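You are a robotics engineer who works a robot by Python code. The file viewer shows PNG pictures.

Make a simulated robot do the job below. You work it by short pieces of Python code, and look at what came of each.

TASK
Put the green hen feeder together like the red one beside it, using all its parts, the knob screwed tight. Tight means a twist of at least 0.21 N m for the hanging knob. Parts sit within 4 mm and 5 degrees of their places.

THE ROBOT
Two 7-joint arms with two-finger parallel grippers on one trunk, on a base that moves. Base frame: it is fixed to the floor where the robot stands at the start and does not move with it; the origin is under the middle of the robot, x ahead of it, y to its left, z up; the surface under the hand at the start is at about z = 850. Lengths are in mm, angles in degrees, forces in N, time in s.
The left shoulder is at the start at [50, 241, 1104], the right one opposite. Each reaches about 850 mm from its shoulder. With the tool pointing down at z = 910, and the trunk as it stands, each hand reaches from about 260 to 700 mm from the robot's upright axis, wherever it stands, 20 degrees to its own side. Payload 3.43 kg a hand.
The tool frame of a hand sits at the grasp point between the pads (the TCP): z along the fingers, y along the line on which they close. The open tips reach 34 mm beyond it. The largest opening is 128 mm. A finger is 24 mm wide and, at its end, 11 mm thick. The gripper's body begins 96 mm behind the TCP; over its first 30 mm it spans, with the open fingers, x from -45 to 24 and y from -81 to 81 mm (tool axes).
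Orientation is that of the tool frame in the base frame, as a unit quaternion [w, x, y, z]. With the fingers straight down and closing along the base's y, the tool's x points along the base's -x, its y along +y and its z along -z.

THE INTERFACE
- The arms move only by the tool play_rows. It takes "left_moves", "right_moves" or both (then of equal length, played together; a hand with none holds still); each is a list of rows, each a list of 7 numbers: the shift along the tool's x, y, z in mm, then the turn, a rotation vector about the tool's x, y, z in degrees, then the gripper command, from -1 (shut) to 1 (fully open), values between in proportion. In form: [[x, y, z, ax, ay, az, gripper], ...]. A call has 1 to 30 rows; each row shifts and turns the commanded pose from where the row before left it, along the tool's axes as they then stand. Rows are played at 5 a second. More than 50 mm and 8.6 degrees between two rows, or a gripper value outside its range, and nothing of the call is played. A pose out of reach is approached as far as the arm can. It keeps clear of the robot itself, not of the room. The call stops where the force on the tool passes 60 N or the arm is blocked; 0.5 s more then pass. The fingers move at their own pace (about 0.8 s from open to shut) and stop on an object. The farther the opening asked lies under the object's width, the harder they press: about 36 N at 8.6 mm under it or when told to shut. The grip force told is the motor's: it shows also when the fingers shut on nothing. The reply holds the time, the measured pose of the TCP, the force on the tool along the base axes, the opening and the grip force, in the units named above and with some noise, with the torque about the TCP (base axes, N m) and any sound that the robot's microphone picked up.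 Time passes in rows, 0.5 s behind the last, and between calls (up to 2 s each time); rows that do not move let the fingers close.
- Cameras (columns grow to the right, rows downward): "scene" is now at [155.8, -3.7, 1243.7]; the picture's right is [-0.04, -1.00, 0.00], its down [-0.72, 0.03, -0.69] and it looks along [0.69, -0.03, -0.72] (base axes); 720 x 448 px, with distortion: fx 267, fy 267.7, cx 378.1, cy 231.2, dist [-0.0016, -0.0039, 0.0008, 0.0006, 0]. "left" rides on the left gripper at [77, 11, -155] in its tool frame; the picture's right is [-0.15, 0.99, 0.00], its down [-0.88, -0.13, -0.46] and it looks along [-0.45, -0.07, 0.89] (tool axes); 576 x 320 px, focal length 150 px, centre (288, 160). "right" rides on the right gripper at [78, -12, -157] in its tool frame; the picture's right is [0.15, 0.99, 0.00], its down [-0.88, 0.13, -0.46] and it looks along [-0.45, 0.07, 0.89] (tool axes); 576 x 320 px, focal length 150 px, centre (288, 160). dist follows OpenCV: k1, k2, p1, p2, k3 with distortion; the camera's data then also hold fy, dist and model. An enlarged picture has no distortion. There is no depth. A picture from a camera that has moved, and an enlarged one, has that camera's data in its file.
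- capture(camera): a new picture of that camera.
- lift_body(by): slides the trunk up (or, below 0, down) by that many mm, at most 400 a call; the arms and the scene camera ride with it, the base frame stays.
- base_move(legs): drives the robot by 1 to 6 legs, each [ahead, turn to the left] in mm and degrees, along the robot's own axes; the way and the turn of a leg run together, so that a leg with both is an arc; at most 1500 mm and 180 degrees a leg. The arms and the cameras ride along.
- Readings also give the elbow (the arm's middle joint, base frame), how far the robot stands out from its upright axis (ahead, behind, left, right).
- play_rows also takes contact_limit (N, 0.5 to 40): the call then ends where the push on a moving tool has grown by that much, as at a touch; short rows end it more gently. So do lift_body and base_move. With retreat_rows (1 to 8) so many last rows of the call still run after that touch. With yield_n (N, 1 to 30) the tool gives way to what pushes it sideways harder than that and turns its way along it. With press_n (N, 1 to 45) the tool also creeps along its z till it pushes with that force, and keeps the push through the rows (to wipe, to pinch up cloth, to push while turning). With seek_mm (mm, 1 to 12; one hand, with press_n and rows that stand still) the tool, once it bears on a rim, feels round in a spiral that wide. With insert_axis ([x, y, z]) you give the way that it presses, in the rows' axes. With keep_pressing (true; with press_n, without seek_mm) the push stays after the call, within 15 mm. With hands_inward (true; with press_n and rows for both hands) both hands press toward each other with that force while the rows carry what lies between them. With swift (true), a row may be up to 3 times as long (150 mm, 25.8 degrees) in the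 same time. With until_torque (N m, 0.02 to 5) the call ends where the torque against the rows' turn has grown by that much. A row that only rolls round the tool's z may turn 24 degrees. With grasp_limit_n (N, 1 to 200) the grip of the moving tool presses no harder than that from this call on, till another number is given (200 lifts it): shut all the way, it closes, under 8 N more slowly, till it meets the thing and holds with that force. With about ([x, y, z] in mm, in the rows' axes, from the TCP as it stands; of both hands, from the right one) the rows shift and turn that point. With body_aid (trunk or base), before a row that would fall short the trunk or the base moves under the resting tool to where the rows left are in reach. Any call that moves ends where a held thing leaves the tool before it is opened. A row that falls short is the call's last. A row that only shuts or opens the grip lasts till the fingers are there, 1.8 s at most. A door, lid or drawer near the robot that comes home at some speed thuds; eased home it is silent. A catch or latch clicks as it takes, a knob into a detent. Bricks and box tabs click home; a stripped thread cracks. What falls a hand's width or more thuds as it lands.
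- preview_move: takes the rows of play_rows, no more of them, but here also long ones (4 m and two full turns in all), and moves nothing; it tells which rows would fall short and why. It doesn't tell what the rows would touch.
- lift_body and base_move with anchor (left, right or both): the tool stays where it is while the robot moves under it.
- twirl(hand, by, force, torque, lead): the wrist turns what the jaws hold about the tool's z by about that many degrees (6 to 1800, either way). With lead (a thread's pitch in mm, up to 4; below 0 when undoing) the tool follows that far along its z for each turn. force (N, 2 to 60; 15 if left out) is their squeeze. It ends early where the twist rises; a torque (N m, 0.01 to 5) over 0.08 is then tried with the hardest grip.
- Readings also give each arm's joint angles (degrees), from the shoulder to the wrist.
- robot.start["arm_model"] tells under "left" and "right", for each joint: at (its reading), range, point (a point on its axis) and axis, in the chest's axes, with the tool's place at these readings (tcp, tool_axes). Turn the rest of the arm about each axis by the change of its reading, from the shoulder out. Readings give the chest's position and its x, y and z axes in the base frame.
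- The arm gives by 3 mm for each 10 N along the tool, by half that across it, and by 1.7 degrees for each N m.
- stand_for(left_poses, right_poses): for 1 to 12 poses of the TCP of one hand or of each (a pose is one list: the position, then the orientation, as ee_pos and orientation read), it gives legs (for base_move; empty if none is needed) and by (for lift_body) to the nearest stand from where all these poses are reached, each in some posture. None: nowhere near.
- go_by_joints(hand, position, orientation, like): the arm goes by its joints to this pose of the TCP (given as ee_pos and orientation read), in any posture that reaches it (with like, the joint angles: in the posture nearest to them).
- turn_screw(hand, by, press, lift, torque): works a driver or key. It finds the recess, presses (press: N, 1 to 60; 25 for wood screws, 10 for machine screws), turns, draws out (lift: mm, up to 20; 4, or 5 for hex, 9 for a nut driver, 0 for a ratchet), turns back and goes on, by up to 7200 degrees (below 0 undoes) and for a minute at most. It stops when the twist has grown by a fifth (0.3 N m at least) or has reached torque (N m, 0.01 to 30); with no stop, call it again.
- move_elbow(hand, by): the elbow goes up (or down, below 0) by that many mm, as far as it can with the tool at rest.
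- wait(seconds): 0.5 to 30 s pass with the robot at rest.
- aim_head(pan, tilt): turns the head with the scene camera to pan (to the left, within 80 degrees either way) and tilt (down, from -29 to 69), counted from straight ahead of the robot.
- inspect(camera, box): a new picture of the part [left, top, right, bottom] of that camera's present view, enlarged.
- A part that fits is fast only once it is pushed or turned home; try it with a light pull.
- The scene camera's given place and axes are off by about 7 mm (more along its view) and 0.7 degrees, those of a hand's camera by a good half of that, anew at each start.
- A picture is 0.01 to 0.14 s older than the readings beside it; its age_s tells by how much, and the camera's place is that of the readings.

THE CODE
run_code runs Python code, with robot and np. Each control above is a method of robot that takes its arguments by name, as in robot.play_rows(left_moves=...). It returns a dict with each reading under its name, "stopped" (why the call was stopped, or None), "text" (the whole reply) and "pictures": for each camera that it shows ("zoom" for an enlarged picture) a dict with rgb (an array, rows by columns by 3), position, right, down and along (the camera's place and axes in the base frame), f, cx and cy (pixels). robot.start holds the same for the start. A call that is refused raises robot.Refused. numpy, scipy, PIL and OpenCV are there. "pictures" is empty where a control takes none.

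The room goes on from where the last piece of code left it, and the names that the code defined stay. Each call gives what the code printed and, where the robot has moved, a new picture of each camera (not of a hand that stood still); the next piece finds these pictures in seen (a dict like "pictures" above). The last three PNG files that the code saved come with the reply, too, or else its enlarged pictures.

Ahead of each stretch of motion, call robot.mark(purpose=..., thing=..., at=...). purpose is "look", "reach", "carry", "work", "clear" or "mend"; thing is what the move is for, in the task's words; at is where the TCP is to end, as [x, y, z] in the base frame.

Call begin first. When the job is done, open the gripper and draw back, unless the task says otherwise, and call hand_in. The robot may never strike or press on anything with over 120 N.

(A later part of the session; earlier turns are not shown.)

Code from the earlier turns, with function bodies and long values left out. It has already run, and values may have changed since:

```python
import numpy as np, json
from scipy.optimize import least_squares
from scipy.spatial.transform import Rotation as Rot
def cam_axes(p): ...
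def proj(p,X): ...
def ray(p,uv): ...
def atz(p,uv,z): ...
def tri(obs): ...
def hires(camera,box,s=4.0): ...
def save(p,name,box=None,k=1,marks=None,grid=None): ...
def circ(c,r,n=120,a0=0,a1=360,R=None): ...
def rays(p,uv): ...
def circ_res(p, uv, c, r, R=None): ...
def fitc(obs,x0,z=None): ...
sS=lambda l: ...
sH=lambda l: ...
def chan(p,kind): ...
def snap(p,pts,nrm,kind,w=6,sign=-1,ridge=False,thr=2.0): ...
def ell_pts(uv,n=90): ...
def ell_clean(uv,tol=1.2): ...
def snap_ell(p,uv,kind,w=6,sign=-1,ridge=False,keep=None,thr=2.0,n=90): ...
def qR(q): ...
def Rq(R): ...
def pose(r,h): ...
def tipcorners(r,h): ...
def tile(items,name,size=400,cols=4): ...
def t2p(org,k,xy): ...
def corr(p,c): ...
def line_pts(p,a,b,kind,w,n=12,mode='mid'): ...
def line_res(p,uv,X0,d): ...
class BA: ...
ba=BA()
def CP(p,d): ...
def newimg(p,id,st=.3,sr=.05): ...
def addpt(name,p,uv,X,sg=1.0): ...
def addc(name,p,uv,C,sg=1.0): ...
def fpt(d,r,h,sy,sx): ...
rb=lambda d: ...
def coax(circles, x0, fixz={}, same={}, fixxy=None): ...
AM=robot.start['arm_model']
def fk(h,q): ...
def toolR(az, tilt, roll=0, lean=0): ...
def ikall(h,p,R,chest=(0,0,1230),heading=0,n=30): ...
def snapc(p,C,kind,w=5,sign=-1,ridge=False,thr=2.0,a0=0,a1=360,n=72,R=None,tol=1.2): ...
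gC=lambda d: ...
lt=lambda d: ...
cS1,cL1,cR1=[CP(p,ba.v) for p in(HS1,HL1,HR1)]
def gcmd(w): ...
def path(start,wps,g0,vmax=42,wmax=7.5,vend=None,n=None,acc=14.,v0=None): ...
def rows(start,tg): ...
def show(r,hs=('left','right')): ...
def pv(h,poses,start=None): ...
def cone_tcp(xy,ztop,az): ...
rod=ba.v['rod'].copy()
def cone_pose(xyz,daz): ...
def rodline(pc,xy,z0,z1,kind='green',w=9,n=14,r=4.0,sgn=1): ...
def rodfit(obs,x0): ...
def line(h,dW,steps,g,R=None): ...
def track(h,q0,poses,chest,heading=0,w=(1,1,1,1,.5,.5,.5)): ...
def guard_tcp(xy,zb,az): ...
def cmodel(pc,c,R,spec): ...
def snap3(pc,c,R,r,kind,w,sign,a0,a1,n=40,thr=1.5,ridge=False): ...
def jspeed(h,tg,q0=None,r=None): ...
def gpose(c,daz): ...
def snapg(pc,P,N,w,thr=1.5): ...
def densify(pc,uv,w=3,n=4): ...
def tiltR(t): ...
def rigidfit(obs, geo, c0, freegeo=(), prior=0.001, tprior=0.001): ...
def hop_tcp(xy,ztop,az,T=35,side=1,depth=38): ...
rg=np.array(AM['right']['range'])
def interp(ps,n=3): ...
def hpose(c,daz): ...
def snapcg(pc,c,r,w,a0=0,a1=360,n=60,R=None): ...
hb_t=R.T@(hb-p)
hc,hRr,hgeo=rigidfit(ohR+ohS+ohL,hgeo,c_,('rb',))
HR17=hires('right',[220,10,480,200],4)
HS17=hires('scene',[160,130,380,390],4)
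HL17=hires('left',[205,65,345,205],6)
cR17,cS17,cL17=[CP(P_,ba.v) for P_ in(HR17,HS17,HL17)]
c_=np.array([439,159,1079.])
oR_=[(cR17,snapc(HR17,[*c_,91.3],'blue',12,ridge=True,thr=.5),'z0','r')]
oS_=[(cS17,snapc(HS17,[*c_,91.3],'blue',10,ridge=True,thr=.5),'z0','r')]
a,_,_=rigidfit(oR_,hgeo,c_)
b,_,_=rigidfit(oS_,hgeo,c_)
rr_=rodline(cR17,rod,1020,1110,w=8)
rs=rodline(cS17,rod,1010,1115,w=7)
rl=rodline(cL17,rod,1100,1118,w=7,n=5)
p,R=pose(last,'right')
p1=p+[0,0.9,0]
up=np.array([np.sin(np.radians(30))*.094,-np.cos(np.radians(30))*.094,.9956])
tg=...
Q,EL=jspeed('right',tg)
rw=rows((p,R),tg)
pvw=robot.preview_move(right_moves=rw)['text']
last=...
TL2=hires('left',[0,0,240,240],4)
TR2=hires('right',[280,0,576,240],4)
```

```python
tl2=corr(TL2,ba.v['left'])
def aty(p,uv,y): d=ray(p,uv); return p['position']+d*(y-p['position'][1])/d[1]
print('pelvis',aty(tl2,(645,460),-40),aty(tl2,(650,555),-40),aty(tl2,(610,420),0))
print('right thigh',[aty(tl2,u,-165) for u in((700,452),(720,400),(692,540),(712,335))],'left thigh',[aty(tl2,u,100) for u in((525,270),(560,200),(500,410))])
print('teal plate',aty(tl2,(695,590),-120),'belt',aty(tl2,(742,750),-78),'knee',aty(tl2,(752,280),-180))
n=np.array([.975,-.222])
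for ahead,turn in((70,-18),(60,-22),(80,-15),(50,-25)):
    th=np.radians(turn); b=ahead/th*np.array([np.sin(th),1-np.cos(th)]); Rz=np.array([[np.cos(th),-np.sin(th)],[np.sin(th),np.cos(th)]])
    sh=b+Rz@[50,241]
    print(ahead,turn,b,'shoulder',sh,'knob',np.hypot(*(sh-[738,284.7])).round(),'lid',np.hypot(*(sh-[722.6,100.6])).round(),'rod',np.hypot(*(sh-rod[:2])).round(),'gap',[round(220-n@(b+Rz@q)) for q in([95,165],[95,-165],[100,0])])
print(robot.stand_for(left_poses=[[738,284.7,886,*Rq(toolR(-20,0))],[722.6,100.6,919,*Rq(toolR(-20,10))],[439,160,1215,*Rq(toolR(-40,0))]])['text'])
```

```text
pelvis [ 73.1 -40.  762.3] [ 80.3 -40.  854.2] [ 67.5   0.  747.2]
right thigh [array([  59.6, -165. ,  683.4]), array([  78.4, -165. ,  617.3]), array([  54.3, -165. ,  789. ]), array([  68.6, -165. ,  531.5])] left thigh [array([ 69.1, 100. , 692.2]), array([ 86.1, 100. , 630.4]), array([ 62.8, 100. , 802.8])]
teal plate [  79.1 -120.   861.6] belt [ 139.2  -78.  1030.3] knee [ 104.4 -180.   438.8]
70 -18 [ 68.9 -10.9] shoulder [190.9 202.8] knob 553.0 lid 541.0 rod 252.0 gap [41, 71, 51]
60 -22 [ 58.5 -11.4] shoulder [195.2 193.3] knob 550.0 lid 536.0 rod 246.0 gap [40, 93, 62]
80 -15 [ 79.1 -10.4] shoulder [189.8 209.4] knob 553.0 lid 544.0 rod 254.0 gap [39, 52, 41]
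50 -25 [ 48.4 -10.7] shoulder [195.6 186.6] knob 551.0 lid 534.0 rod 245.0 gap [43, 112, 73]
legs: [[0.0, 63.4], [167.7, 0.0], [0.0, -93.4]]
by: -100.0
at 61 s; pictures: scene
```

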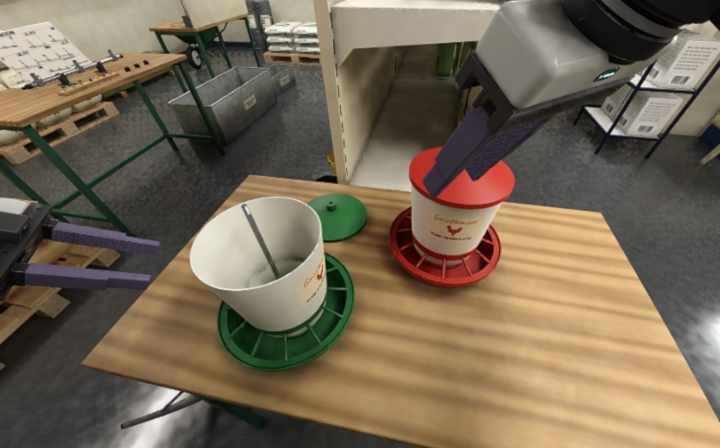

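```python
rgL=np.array(AM['left']['range'])
st=pose(last,'left')
tg=path(st,[([472,428,1085],toolR(-29,22),gcmd(62))],gcmd(60),vmax=34,wmax=7)
Q,EL=jspeed('left',tg); print(np.minimum(Q-rgL[:,0],rgL[:,1]-Q).min(0),Q[-1],EL[-1])
rw=rows(st,tg); pvw=robot.preview_move(left_moves=rw)['text']; print(len(rw),pvw)
if pvw.startswith('every'):
    robot.mark(purpose='reach',thing='green lid',at=[472,428,1085])
    last=robot.play_rows(left_moves=rw); show(last,['left'])
    robot.mark(purpose='reach',thing='green lid',at=[650,250,1085])
    last=robot.base_move(legs=[[70,-18]]); show(last)
    HS18=hires('scene',[0,100,560,448],3); HL18=hires('left',[80,0,440,220],4)
    save(HS18,'a.png',k=.9); save(HL18,'b.png')
```

```text
[81.6 55.8 63.1 41.9 23.  32.7 91.7] [ 88.4  81.9 -74.3 100.6  96.3 -82.3 -10. ] [ 112.8  545.8 1230.8]
11 every row is in reach
t 63.9 stopped None
left [ 472.7  427.3 1086.9] az -28.8 tilt 21.9 y [0.485 0.875 0.001] F [-0.6, 0.1, -0.2] T [0.0, -0.01, -0.03] w 60.8 ff 0.1 
   q [86.9, 81.7, -72.4, 100.4, 96.0, -82.9, -9.9] elbow [113.6, 546.1, 1231.2]
chest [1.1, 0.1, 1227.2] base [0.1, -0.1, 0.1] [("left joints allow a turn about the tool's z of", [160.0, -180.0])]
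t 65.8 stopped None
left [ 650.2  247.8 1086.4] az -47.2 tilt 21.9 y [ 0.733  0.68  -0.   ] F [-0.6, 0.0, 0.2] T [-0.01, 0.01, -0.02] w 60.8 ff 0.1 
   q [86.9, 81.7, -72.3, 100.4, 96.1, -82.8, -9.9] elbow [346.4, 469.8, 1229.3]
right [ 420.7 -238.3 1214.2] az 9.6 tilt 28.0 y [-0.17   0.985 -0.001] F [0.9, -0.5, -0.2] T [-0.02, 0.0, -0.02] w 50.1 ff 0.1 
   q [126.6, 45.1, -89.3, 121.5, -75.6, 80.9, -128.5] elbow [157.1, -508.7, 1368.1]
chest [70.7, -10.1, 1226.6] base [72.9, -10.1, -18.1] []
at 66 s; pictures: scene, right, left, a.png, b.png
```

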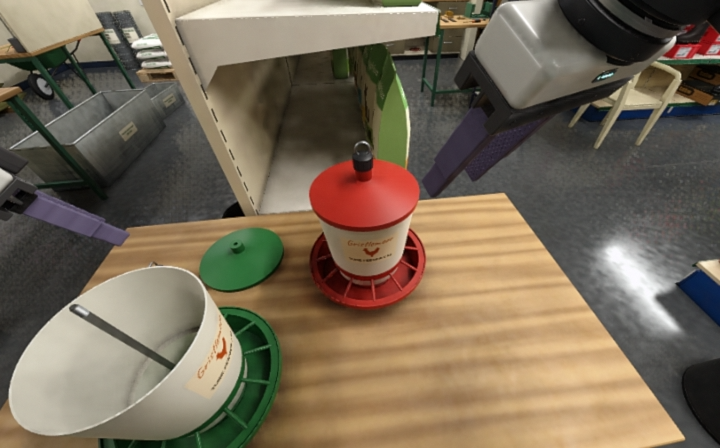

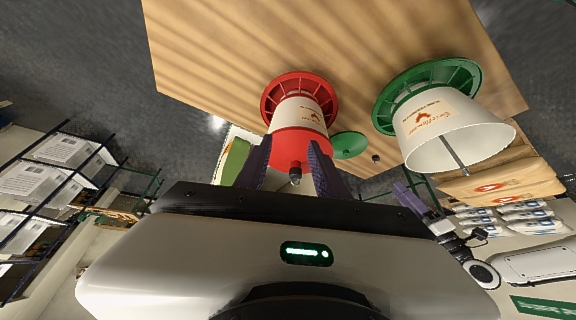

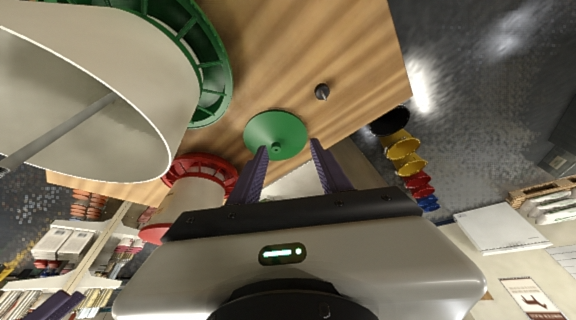

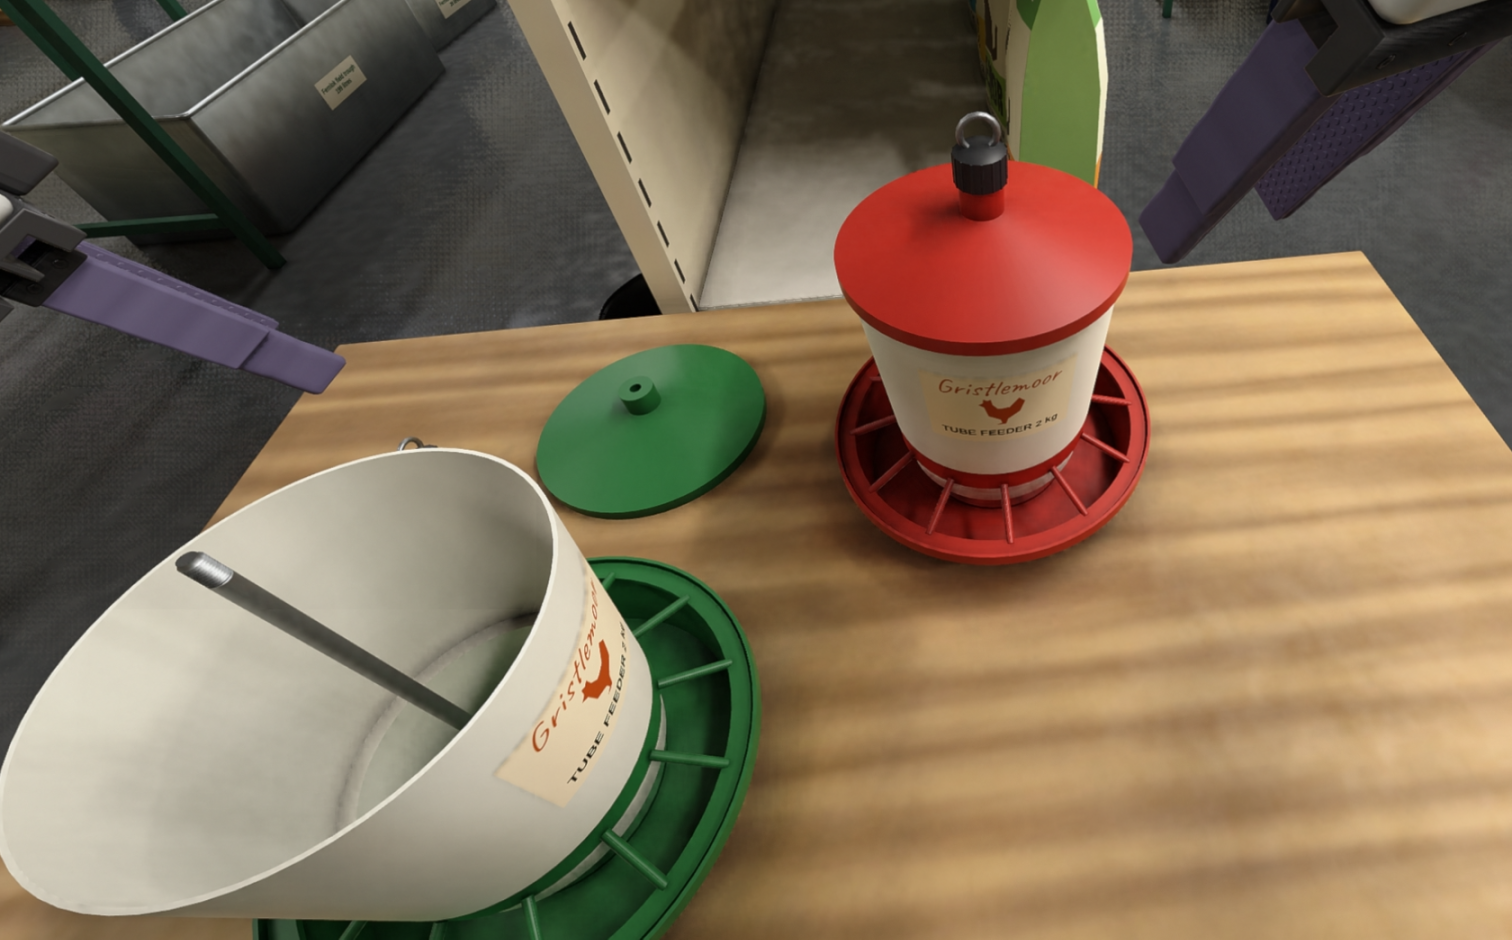

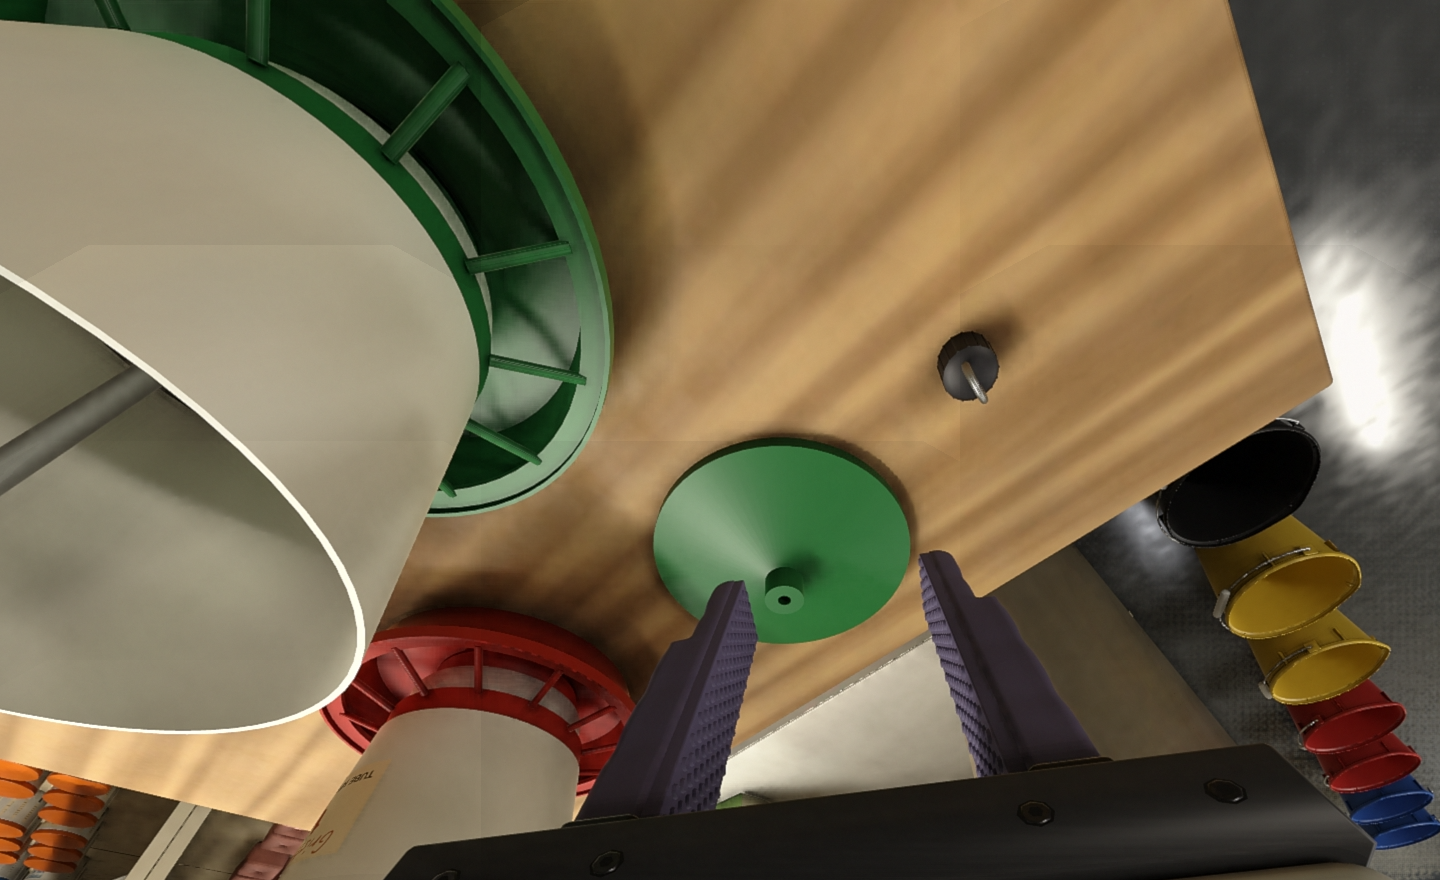

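```python
HS18=hires('scene',[0,200,300,448],5); HL18=hires('left',[0,50,360,200],5); HR18=hires('right',[320,70,530,200],5)
for P_,i in((HS18,'S18'),(HL18,'L18'),(HR18,'R18')): newimg(P_,i,.5,.08)
cS18,cL18,cR18=[CP(P_,ba.v) for P_ in(HS18,HL18,HR18)]
its=[]
for X in([439.2,160,1138.7],[722.6,100.6,902.9],[738,284.7,868]):
    for P_,c_ in((HS18,cS18),(HL18,cL18),(HR18,cR18)):
        q=proj(c_,X); its.append((P_,q[0],50,[(q,(255,0,0))]))
tile(its,'a.png',cols=3)
```

```text
at 66 s; pictures: a.png
```

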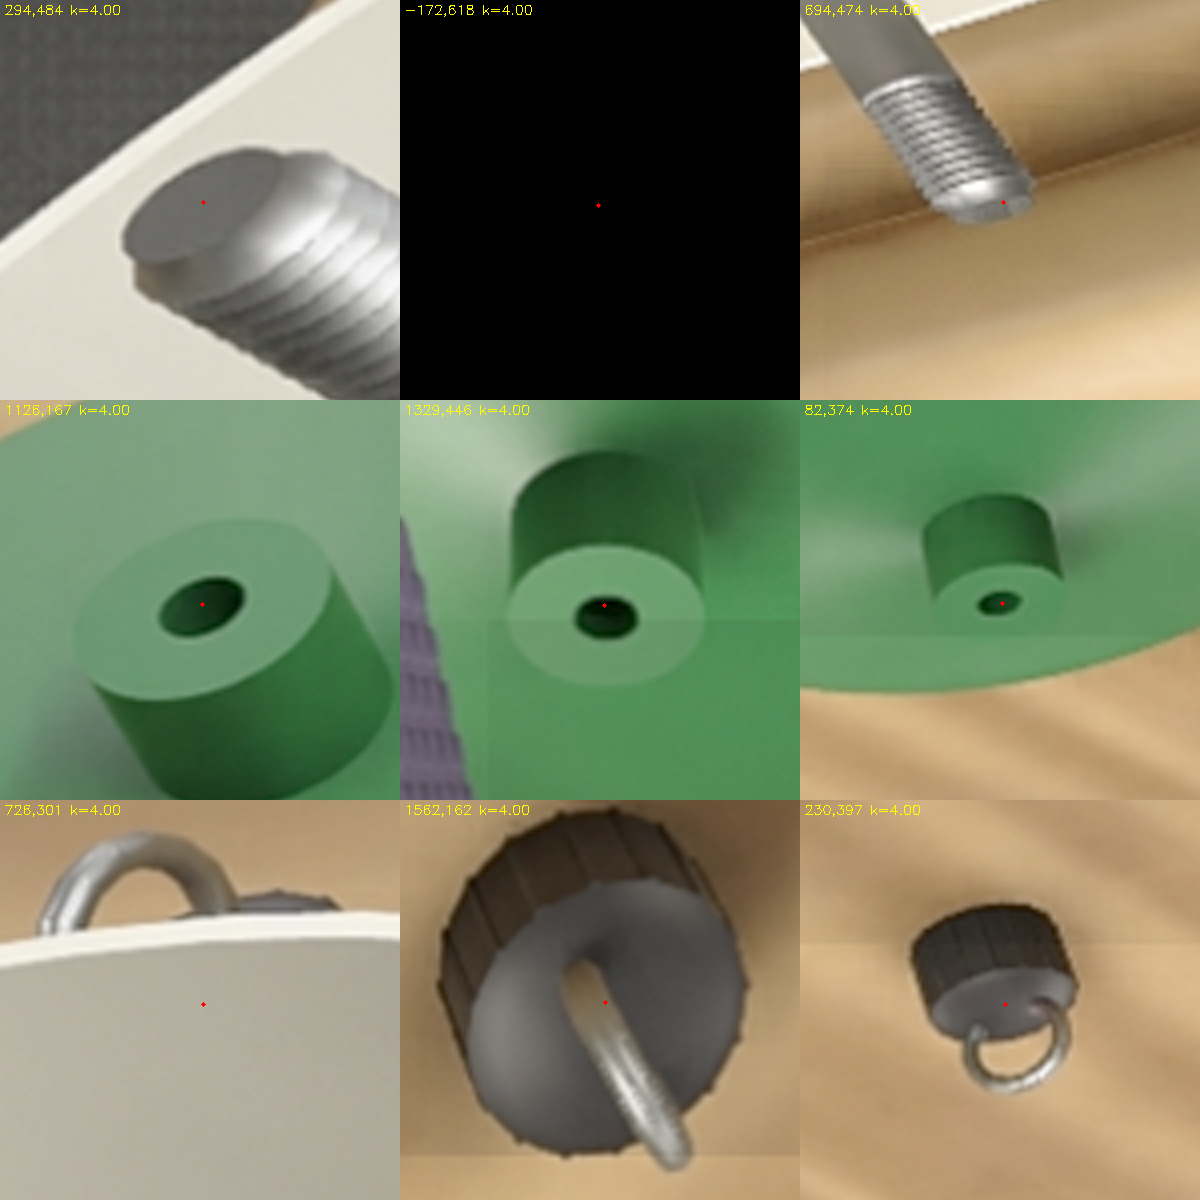

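```python
Xl,e_=tri([(cS18,t2p((1128,167),4,(202,207))),(cL18,t2p((1329,446),4,(207,217))),(cR18,t2p((82,374),4,(199,203)))]); print('lid',Xl,e_)
Xk,e_=tri([(cL18,t2p((1562,162),4,(208,218))),(cR18,t2p((230,397),4,(204,203))),(cS1,t2p((1033,806),6,(205,208)))]); print('knob',Xk,e_)
print('rod',tri([(cS18,t2p((294,484),4,(202,205))),(cR18,t2p((694,474),4,(191,208)))]))
LAZ,LT=-47,20
a=np.radians(LAZ); lp=np.array([Xl[0]-8.8*np.cos(a),Xl[1]-8.8*np.sin(a),920.6]); lR=toolR(LAZ,LT)
st=pose(last,'left')
tg=path(st,[(lp-lR[:,2]*55+[0,0,8],lR,gcmd(58)),(lp,lR,gcmd(56))],gcmd(61),vmax=32,acc=10)
def segdist(A,B,xy):
    t=np.linspace(0,1,50)[:,None]; P=A+(B-A)*t; d=np.hypot(P[:,0]-xy[0],P[:,1]-xy[1]); i=np.argmin(d); return round(d[i]),round(P[i,2])
Q,EL=jspeed('left',tg); print(np.minimum(Q-rgL[:,0],rgL[:,1]-Q).min(0),Q[-1],EL[-1],segdist(EL[-1],lp-236*lR[:,2],rod))
def lid_tcp(xy,zt,az): 
    a=np.radians(az); return np.array([xy[0]-8.8*np.cos(a),xy[1]-8.8*np.sin(a),zt+17.7]),toolR(az,LT)
rest=interp([(lp,lR),lid_tcp([715,105],1080,-48),lid_tcp([620,130],1205,-52),lid_tcp(rod,1210,-58),lid_tcp(rod,1125,-58)],3)
Q2,EL2=jspeed('left',tg+rest)
for q,e in zip(Q2[-12:],EL2[-12:]): print(q,e)
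rw=rows(st,tg); pvw=robot.preview_move(left_moves=rw)['text']; print(len(rw),pvw); pv('left',[(a,b) for a,b,c in tg+rest])
if pvw.startswith('every'):
    robot.mark(purpose='reach',thing='green lid',at=lp.tolist())
    last=robot.play_rows(left_moves=rw); show(last,['left']); print(lp)
    HL19=hires('left',[170,40,400,200],5); save(HL19,'a.png')
```

```text
lid [723.   99.7 903.1] [0.9, 1.1, 0.2]
knob [738.3 284.2 868.2] [1.2, 0.5, 0.7]
rod (array([ 440.3,  161. , 1138.1]), [0.5, 0.5])
[ 83.1  65.3  64.4  43.2  67.9  32.2 162.1] [ 74.5  54.5 -82.6  84.7  81.2 -64.    1.2] [ 448.2  373.8 1176.8] (159, 1161)
[ 79.5  56.1 -79.5  87.4  83.6 -71.5   1.5] [ 447.1  379.9 1195.8]
[ 84.8  56.4 -76.4  88.   86.2 -79.1   1.5] [ 448.3  380.4 1214.1]
[ 90.2  55.2 -73.4  86.3  88.7 -86.8   1. ] [ 451.8  375.5 1233.1]
[ 93.9  58.2 -70.7  91.9  91.8 -92.6   3.1] [ 441.5  389.3 1245.3]
[ 97.9  60.2 -67.7  95.7  95.7 -98.5   5.1] [ 433.1  398.5 1257.5]
[ 102.4   61.   -64.6   97.9   99.9 -104.8    7.1] [ 427.   403.3 1270.4]
[ 103.7   67.7  -62.3  109.9  106.7 -105.7   12.4] [ 401.9  430.  1267.3]
[ 106.    73.6  -59.4  120.1  114.5 -106.5   17.1] [ 376.4  451.5 1265. ]
[ 109.5   78.7  -55.7  128.7  124.  -107.5   21.7] [ 351.8  468.2 1262.8]
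[ 106.8   82.9  -57.8  133.   121.6 -103.    19.5] [ 335.4  478.5 1252.7]
[104.   86.8 -60.4 137.  118.7 -98.4  17.3] [ 318.8  487.1 1244.6]
[101.   90.3 -63.4 140.5 115.1 -93.6  15.3] [ 302.9  494.  1238.4]
12 every row is in reach
every row is in reach
t 68.7 stopped None
left [718.3 105.7 922.3] az -47.6 tilt 20.3 y [ 0.731  0.682 -0.004] F [1.1, 0.4, -0.6] T [-0.02, 0.01, 0.0] w 56.8 ff 0.0 
   q [73.3, 54.4, -80.7, 84.2, 80.6, -64.4, 0.7] elbow [446.0, 372.1, 1175.4]
chest [70.9, -10.3, 1226.7] base [73.0, -10.1, -18.2] [("left joints allow a turn about the tool's z of", [170.0, -170.0])]
[717.  106.2 920.6]
at 69 s; pictures: scene, left, a.png
```

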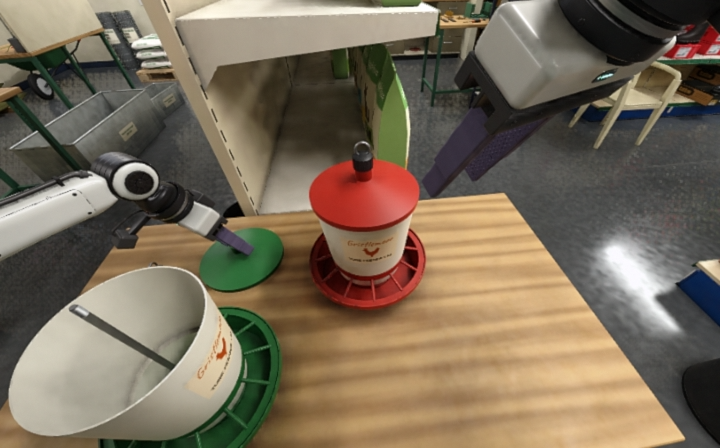

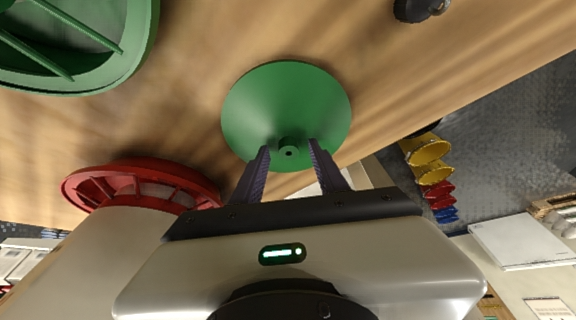

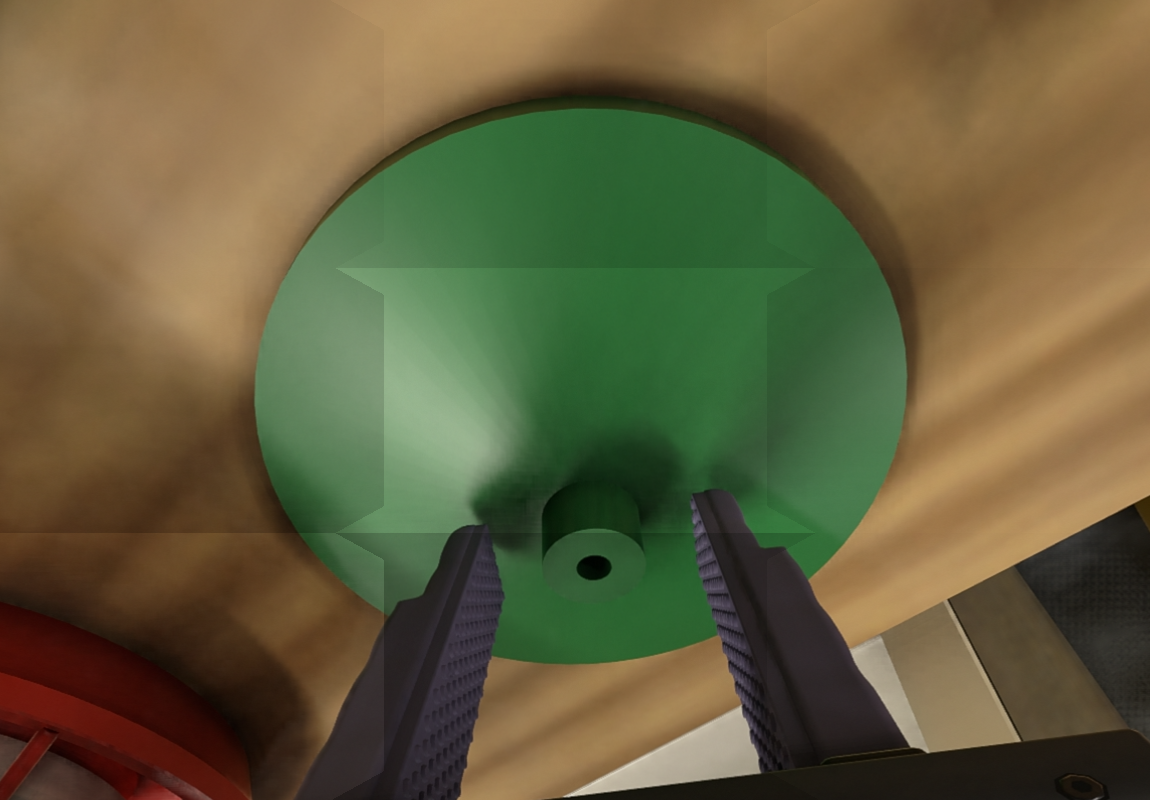

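```python
newimg(HL19,'L19',.5,.08); cL19=CP(HL19,ba.v); p,R=pose(last,'left')
lgeo=dict(z0=0,zs=-43.6,zb=-53.,r=96.,rn=14.6,rh=4.8)
def lidobs(pc,c,R=None,w=7):
    R=np.eye(3) if R is None else R; c=np.array(c); v=pc['position']-c; a=np.degrees(np.arctan2(v[1],v[0]))
    return [(pc,snapcg(pc,c+R[:,2]*lgeo['zs'],lgeo['r'],w,a+60,a+300,60,R),'zs','r'),(pc,snapcg(pc,c+R[:,2]*lgeo['zb'],lgeo['r'],w-2,a-35,a+35,16,R),'zb','r'),
            (pc,snapcg(pc,c,lgeo['rh'],w-1,0,360,24,R),'z0','rh'),(pc,snapcg(pc,c,lgeo['rn'],w-1,a-80,a+80,20,R),'z0','rn')]
o=lidobs(cL19,Xl); print([len(x[1]) for x in o])
lc,lRr,lgeo=rigidfit(o+lidobs(cS18,Xl),lgeo,Xl,('zs','zb','r','rn','rh'),tprior=100); print(R.T@(lc-p))
lc,_,_=rigidfit(o,lgeo,lc,tprior=100); d_=R.T@(lc-p); print(d_)
robot.mark(purpose='reach',thing='green lid',at=p.tolist())
last=robot.play_rows(left_moves=line('left',np.array([0,0,-1.2])+R[:,1]*d_[1],[1],gcmd(34))+[[0,0,0,0,0,0,-1]]); show(last,['left'])
HL20=hires('left',[210,45,370,190],5); newimg(HL20,'L20',.5,.08); cL20=CP(HL20,ba.v); p,R=pose(last,'left')
o=lidobs(cL20,lc,w=9); lc2,lRr2,_=rigidfit(o,lgeo,lc); print(R.T@(lc2-p))
save(HL20,'a.png',k=1.4,marks=[(x[1],(255,0,0)) for x in o])
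```

```text
[53, 10, 15, 10]
c [722.22, 100.42, 903.11] tilt [-0.0, -0.0] {'zs': np.float64(-42.7), 'zb': np.float64(-53.9), 'r': np.float64(95.8), 'rn': np.float64(13.9), 'rh': np.float64(4.6)} med 0.80
[ 0.5 -0.7 20.3]
c [724.0, 99.46, 904.29] tilt [0.0, -0.0] {} med 0.19
[-1.7 -0.  19.8]
t 69.4 stopped None
left [719.1 104.7 922. ] az -47.1 tilt 20.4 y [ 0.731  0.683 -0.001] F [0.3, 0.5, 0.3] T [-0.01, -0.07, 0.04] w 26.1 ff 35.8 
   q [73.2, 54.4, -80.7, 84.1, 80.6, -64.3, 0.7] elbow [446.8, 372.2, 1173.3]
chest [70.8, -10.3, 1226.7] base [73.0, -10.1, -18.2] [("left joints allow a turn about the tool's z of", [170.0, -170.0])]
c [723.72, 99.95, 904.13] tilt [-0.03, 0.2] {} med 0.15
[ 0.   0.2 19.1]
at 69 s; pictures: scene, left, a.png
```

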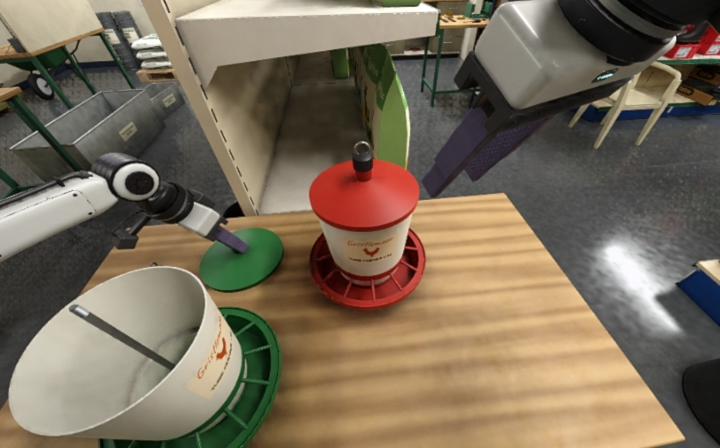

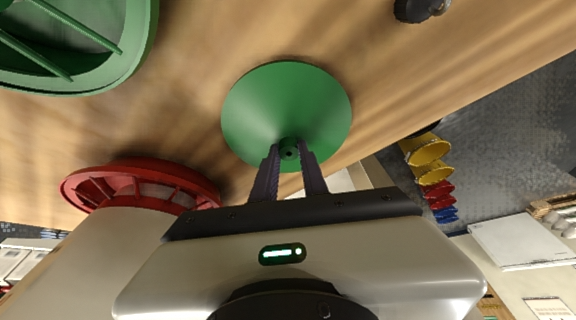

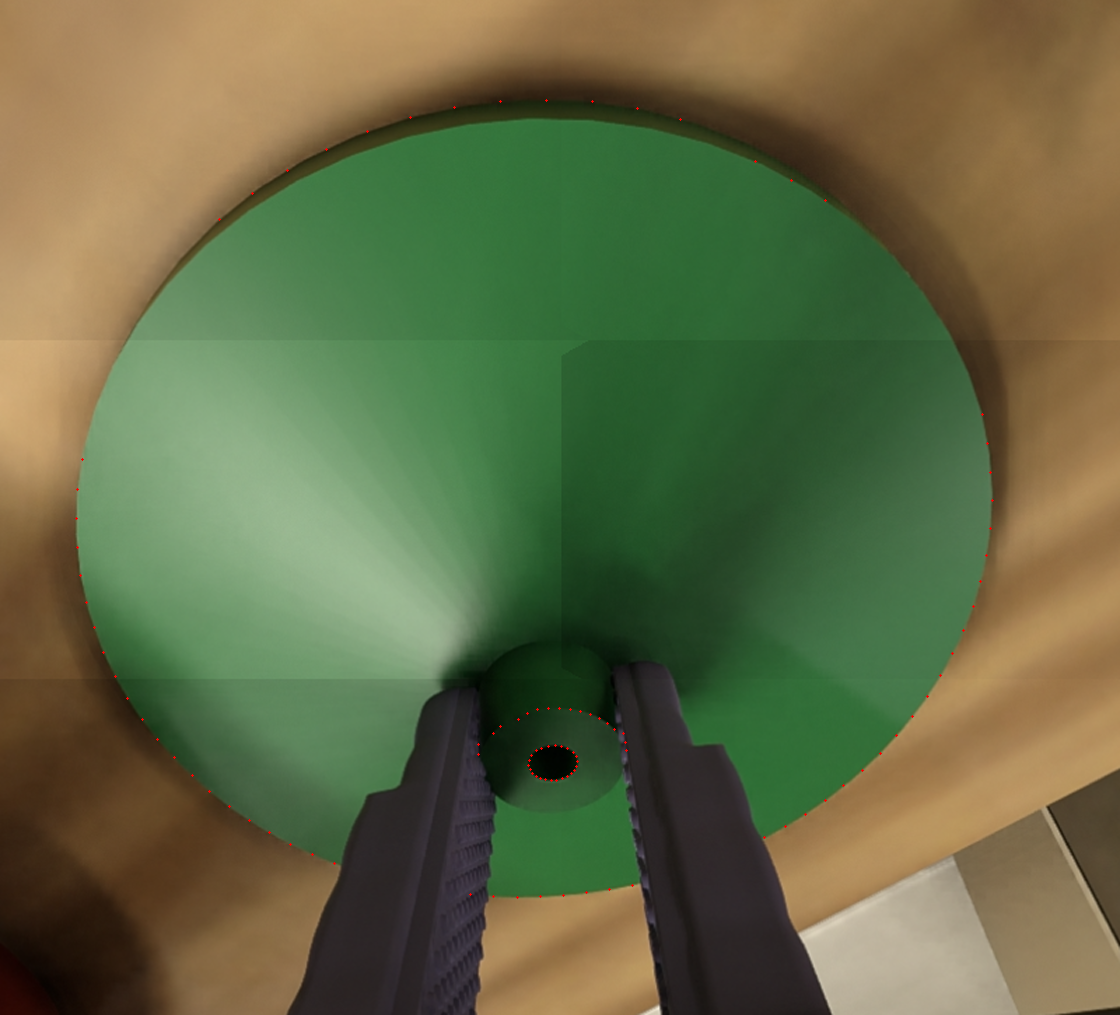

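```python
p,R=pose(last,'left'); lc_t=R.T@(lc2-p); RL0=R.copy()
robot.mark(purpose='look',thing='rod of the green feeder',at=p.tolist())
last=robot.aim_head(pan=50,tilt=42); print(last['head pan, tilt'])
HS21=hires('scene',[160,110,520,420],4); newimg(HS21,'S21',.5,.08); cS21=CP(HS21,ba.v)
HR21=hires('right',[380,70,530,200],6); newimg(HR21,'R21',.5,.08); cR21=CP(HR21,ba.v)
q=proj(cS21,[439.5,160.3,1138.6]); save(HS21,'a.png',marks=[(q,(255,0,0))]); print(q,cS21['position'])
e_s=snapc(HS21,[439.3,160,1079,91.3],'blue',10,ridge=True,thr=.5); e_r=snapc(HR21,[439.3,160,1079,91.3],'blue',10,ridge=True,thr=.5); print(len(e_s),len(e_r))
hS,_,_=rigidfit([(cS21,e_s,'z0','r')],hgeo,[439.3,160,1079]); hR_,_,_=rigidfit([(cR21,e_r,'z0','r')],hgeo,[439.3,160,1079])
rs=rodline(cS21,rod,1030,1115,w=8); rr_=rodline(cR21,rod,1045,1115,w=7); print(rodfit([(cS21,rs),(cR21,rr_)],rod[:2]))
tile([(HS21,q[0],40,[(q,(255,0,0))]),(HR21,proj(cR21,[439.5,160.3,1138.6])[0],40,[(proj(cR21,[439.5,160.3,1138.6]),(255,0,0))])],'b.png',size=480,cols=2)
```

```text
[50.1, 42.1]
[[857.2 486.9]] [ 221.7   16.3 1372.7]
55 68
c [439.57, 159.99, 1078.39] tilt [-0.01, 0.12] {} med 0.06
c [440.11, 159.29, 1079.14] tilt [-0.18, 0.23] {} med 0.12
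(array([440.3, 160.8]), np.float64(0.10991459716404961))
at 71 s; pictures: scene, a.png, b.png
```

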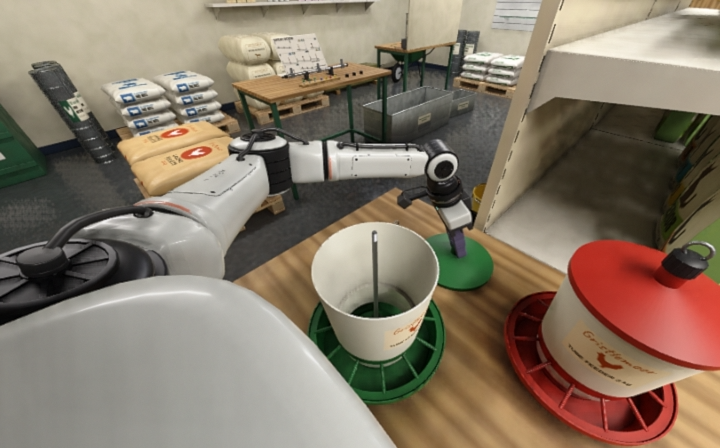

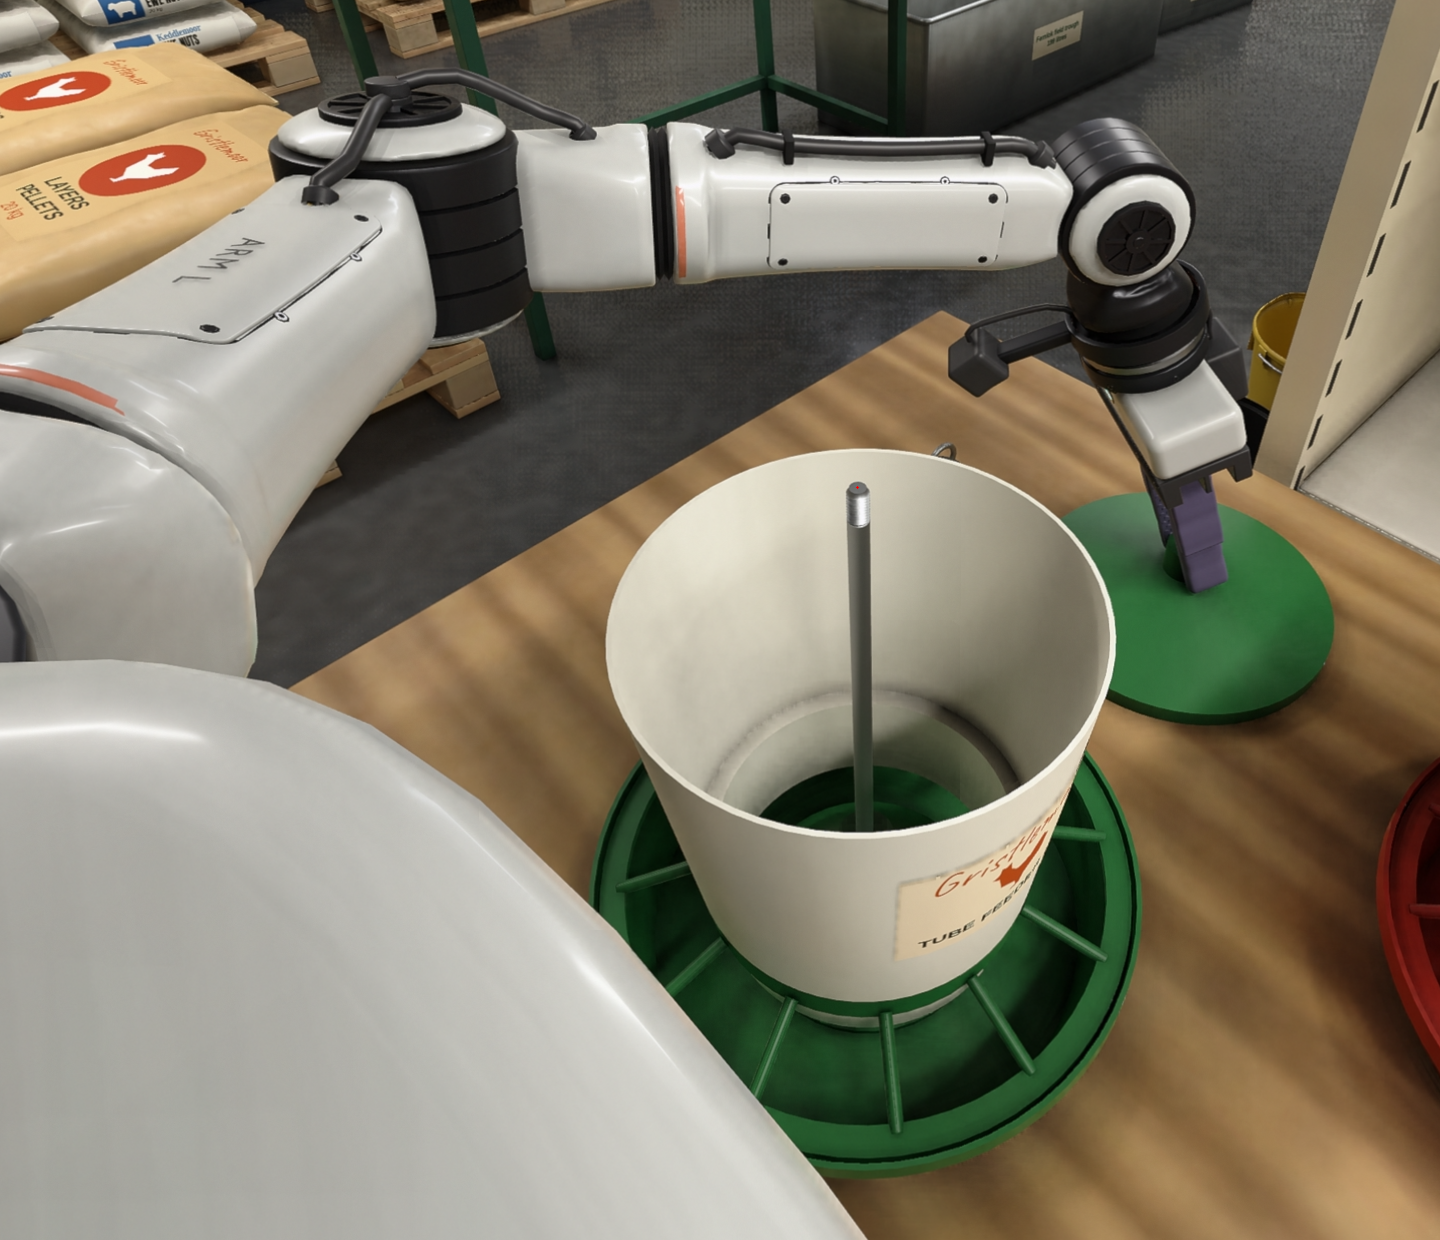

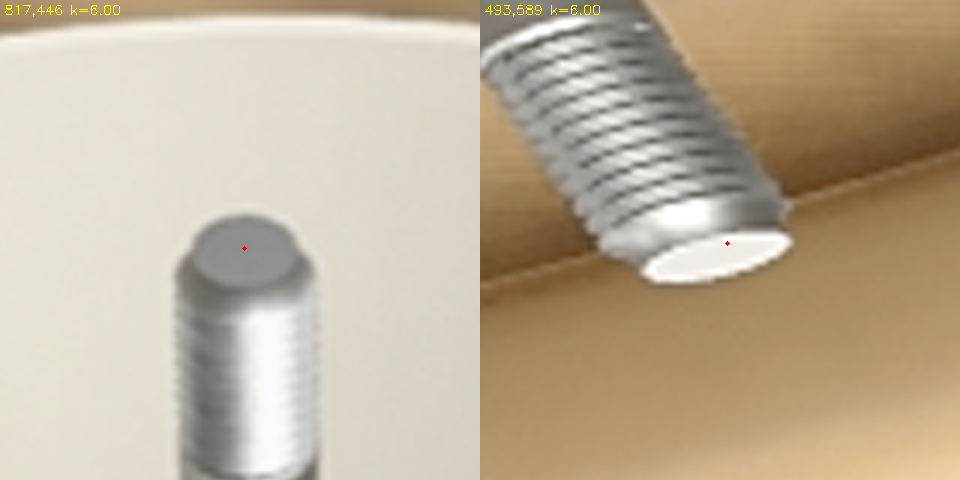

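```python
rod=np.array([439.6,160.3,1138.5])
p,R=pose(last,'left')
def lpose(c,daz):
    Q=Rot.from_euler('z',daz,degrees=True).as_matrix()@RL0; return np.array(c,float)-Q@lc_t,Q
st=(p,R)
wps=[(*lpose([721,101,965],-1),-1),(*lpose([692,114,1130],-10),-1),(*lpose([590,136,1208],-22),-1),(*lpose([rod[0],rod[1],1206],-37),-1)]
tg=path(st,wps,-1,vmax=34,wmax=6,acc=11); print(len(tg))
Q,EL=jspeed('left',tg+interp([tg[-1][:2],lpose([rod[0],rod[1],1124],-37)],2)); print(np.minimum(Q-rgL[:,0],rgL[:,1]-Q).min(0),np.abs(np.diff(Q,axis=0)).max(0),Q[-3:],EL[-3:])
for (a,b,c) in tg: c_=a+b@lc_t; print(c_,round(np.hypot(*(c_[:2]-rod[:2]))),end='; ')
rw=rows(st,tg); pvw=robot.preview_move(left_moves=rw)['text']; print(pvw)
if pvw.startswith('every') and np.minimum(Q-rgL[:,0],rgL[:,1]-Q).min()>6:
    robot.mark(purpose='carry',thing='green lid',at=tg[-1][0].tolist())
    last=robot.play_rows(left_moves=rw); show(last,['left']); print(tg[-1][0])
    HL22=hires('left',[190,0,390,190],5); HS22=hires('scene',[260,90,490,350],4); HR22=hires('right',[380,90,560,240],6)
    save(HL22,'a.png'); save(HS22,'b.png'); save(HR22,'c.png')
```

```text
19
[ 65.4  57.1  66.3  10.3  36.4   8.2 156.4] [4.2 5.6 4.2 6.  4.4 6.7 4. ] [[ 104.6   79.5  -55.8  123.2  127.6 -106.8   -7.8]
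 [ 100.6   85.1  -59.3  128.9  124.4 -100.3  -11.8]
 [  96.4   89.9  -63.4  133.7  120.   -93.6  -15.6]] [[ 352.2  468.8 1255.9]
 [ 328.7  482.4 1244.7]
 [ 306.9  492.3 1237.6]]
[723.4 100.  915.4] 290; [722.6 100.3 937.4] 289; [720.7 101.1 969.2] 287; [ 717.9  102.5 1002.6] 284; [ 713.9  104.5 1035.9] 280; [ 708.4  107.1 1068.9] 274; [ 701.1  110.4 1101.6] 266; [ 690.6  114.5 1133.2] 255; [ 671.9  119.4 1160.6] 236; [ 647.5  124.7 1183.3] 211; [ 619.2  130.4 1200.7] 182; [ 587.   136.6 1208. ] 149; [ 553.6  142.6 1208. ] 115; [ 521.4  147.9 1207.8] 83; [ 494.4  152.2 1207.4] 55; [ 472.6  155.5 1207. ] 33; [ 456.3  157.9 1206.5] 17; [ 445.3  159.5 1206.2] 6; [ 439.6  160.3 1206. ] 0; every row is in reach
t 75.4 stopped None
left [ 438.2  167.1 1223.7] az -84.9 tilt 20.0 y [ 0.995  0.104 -0.005] F [0.6, -0.2, -1.0] T [0.01, -0.05, 0.01] w 26.1 ff 36.0 
   q [102.6, 79.7, -54.6, 123.6, 127.2, -106.7, -8.1] elbow [351.7, 469.0, 1258.4]
chest [69.0, -11.6, 1231.2] base [73.0, -10.1, -18.2] [("left joints allow a turn about the tool's z of", [170.0, -180.0])]
[ 438.8  166.9 1223.9]
at 75 s; pictures: scene, left, a.png, b.png, c.png
```

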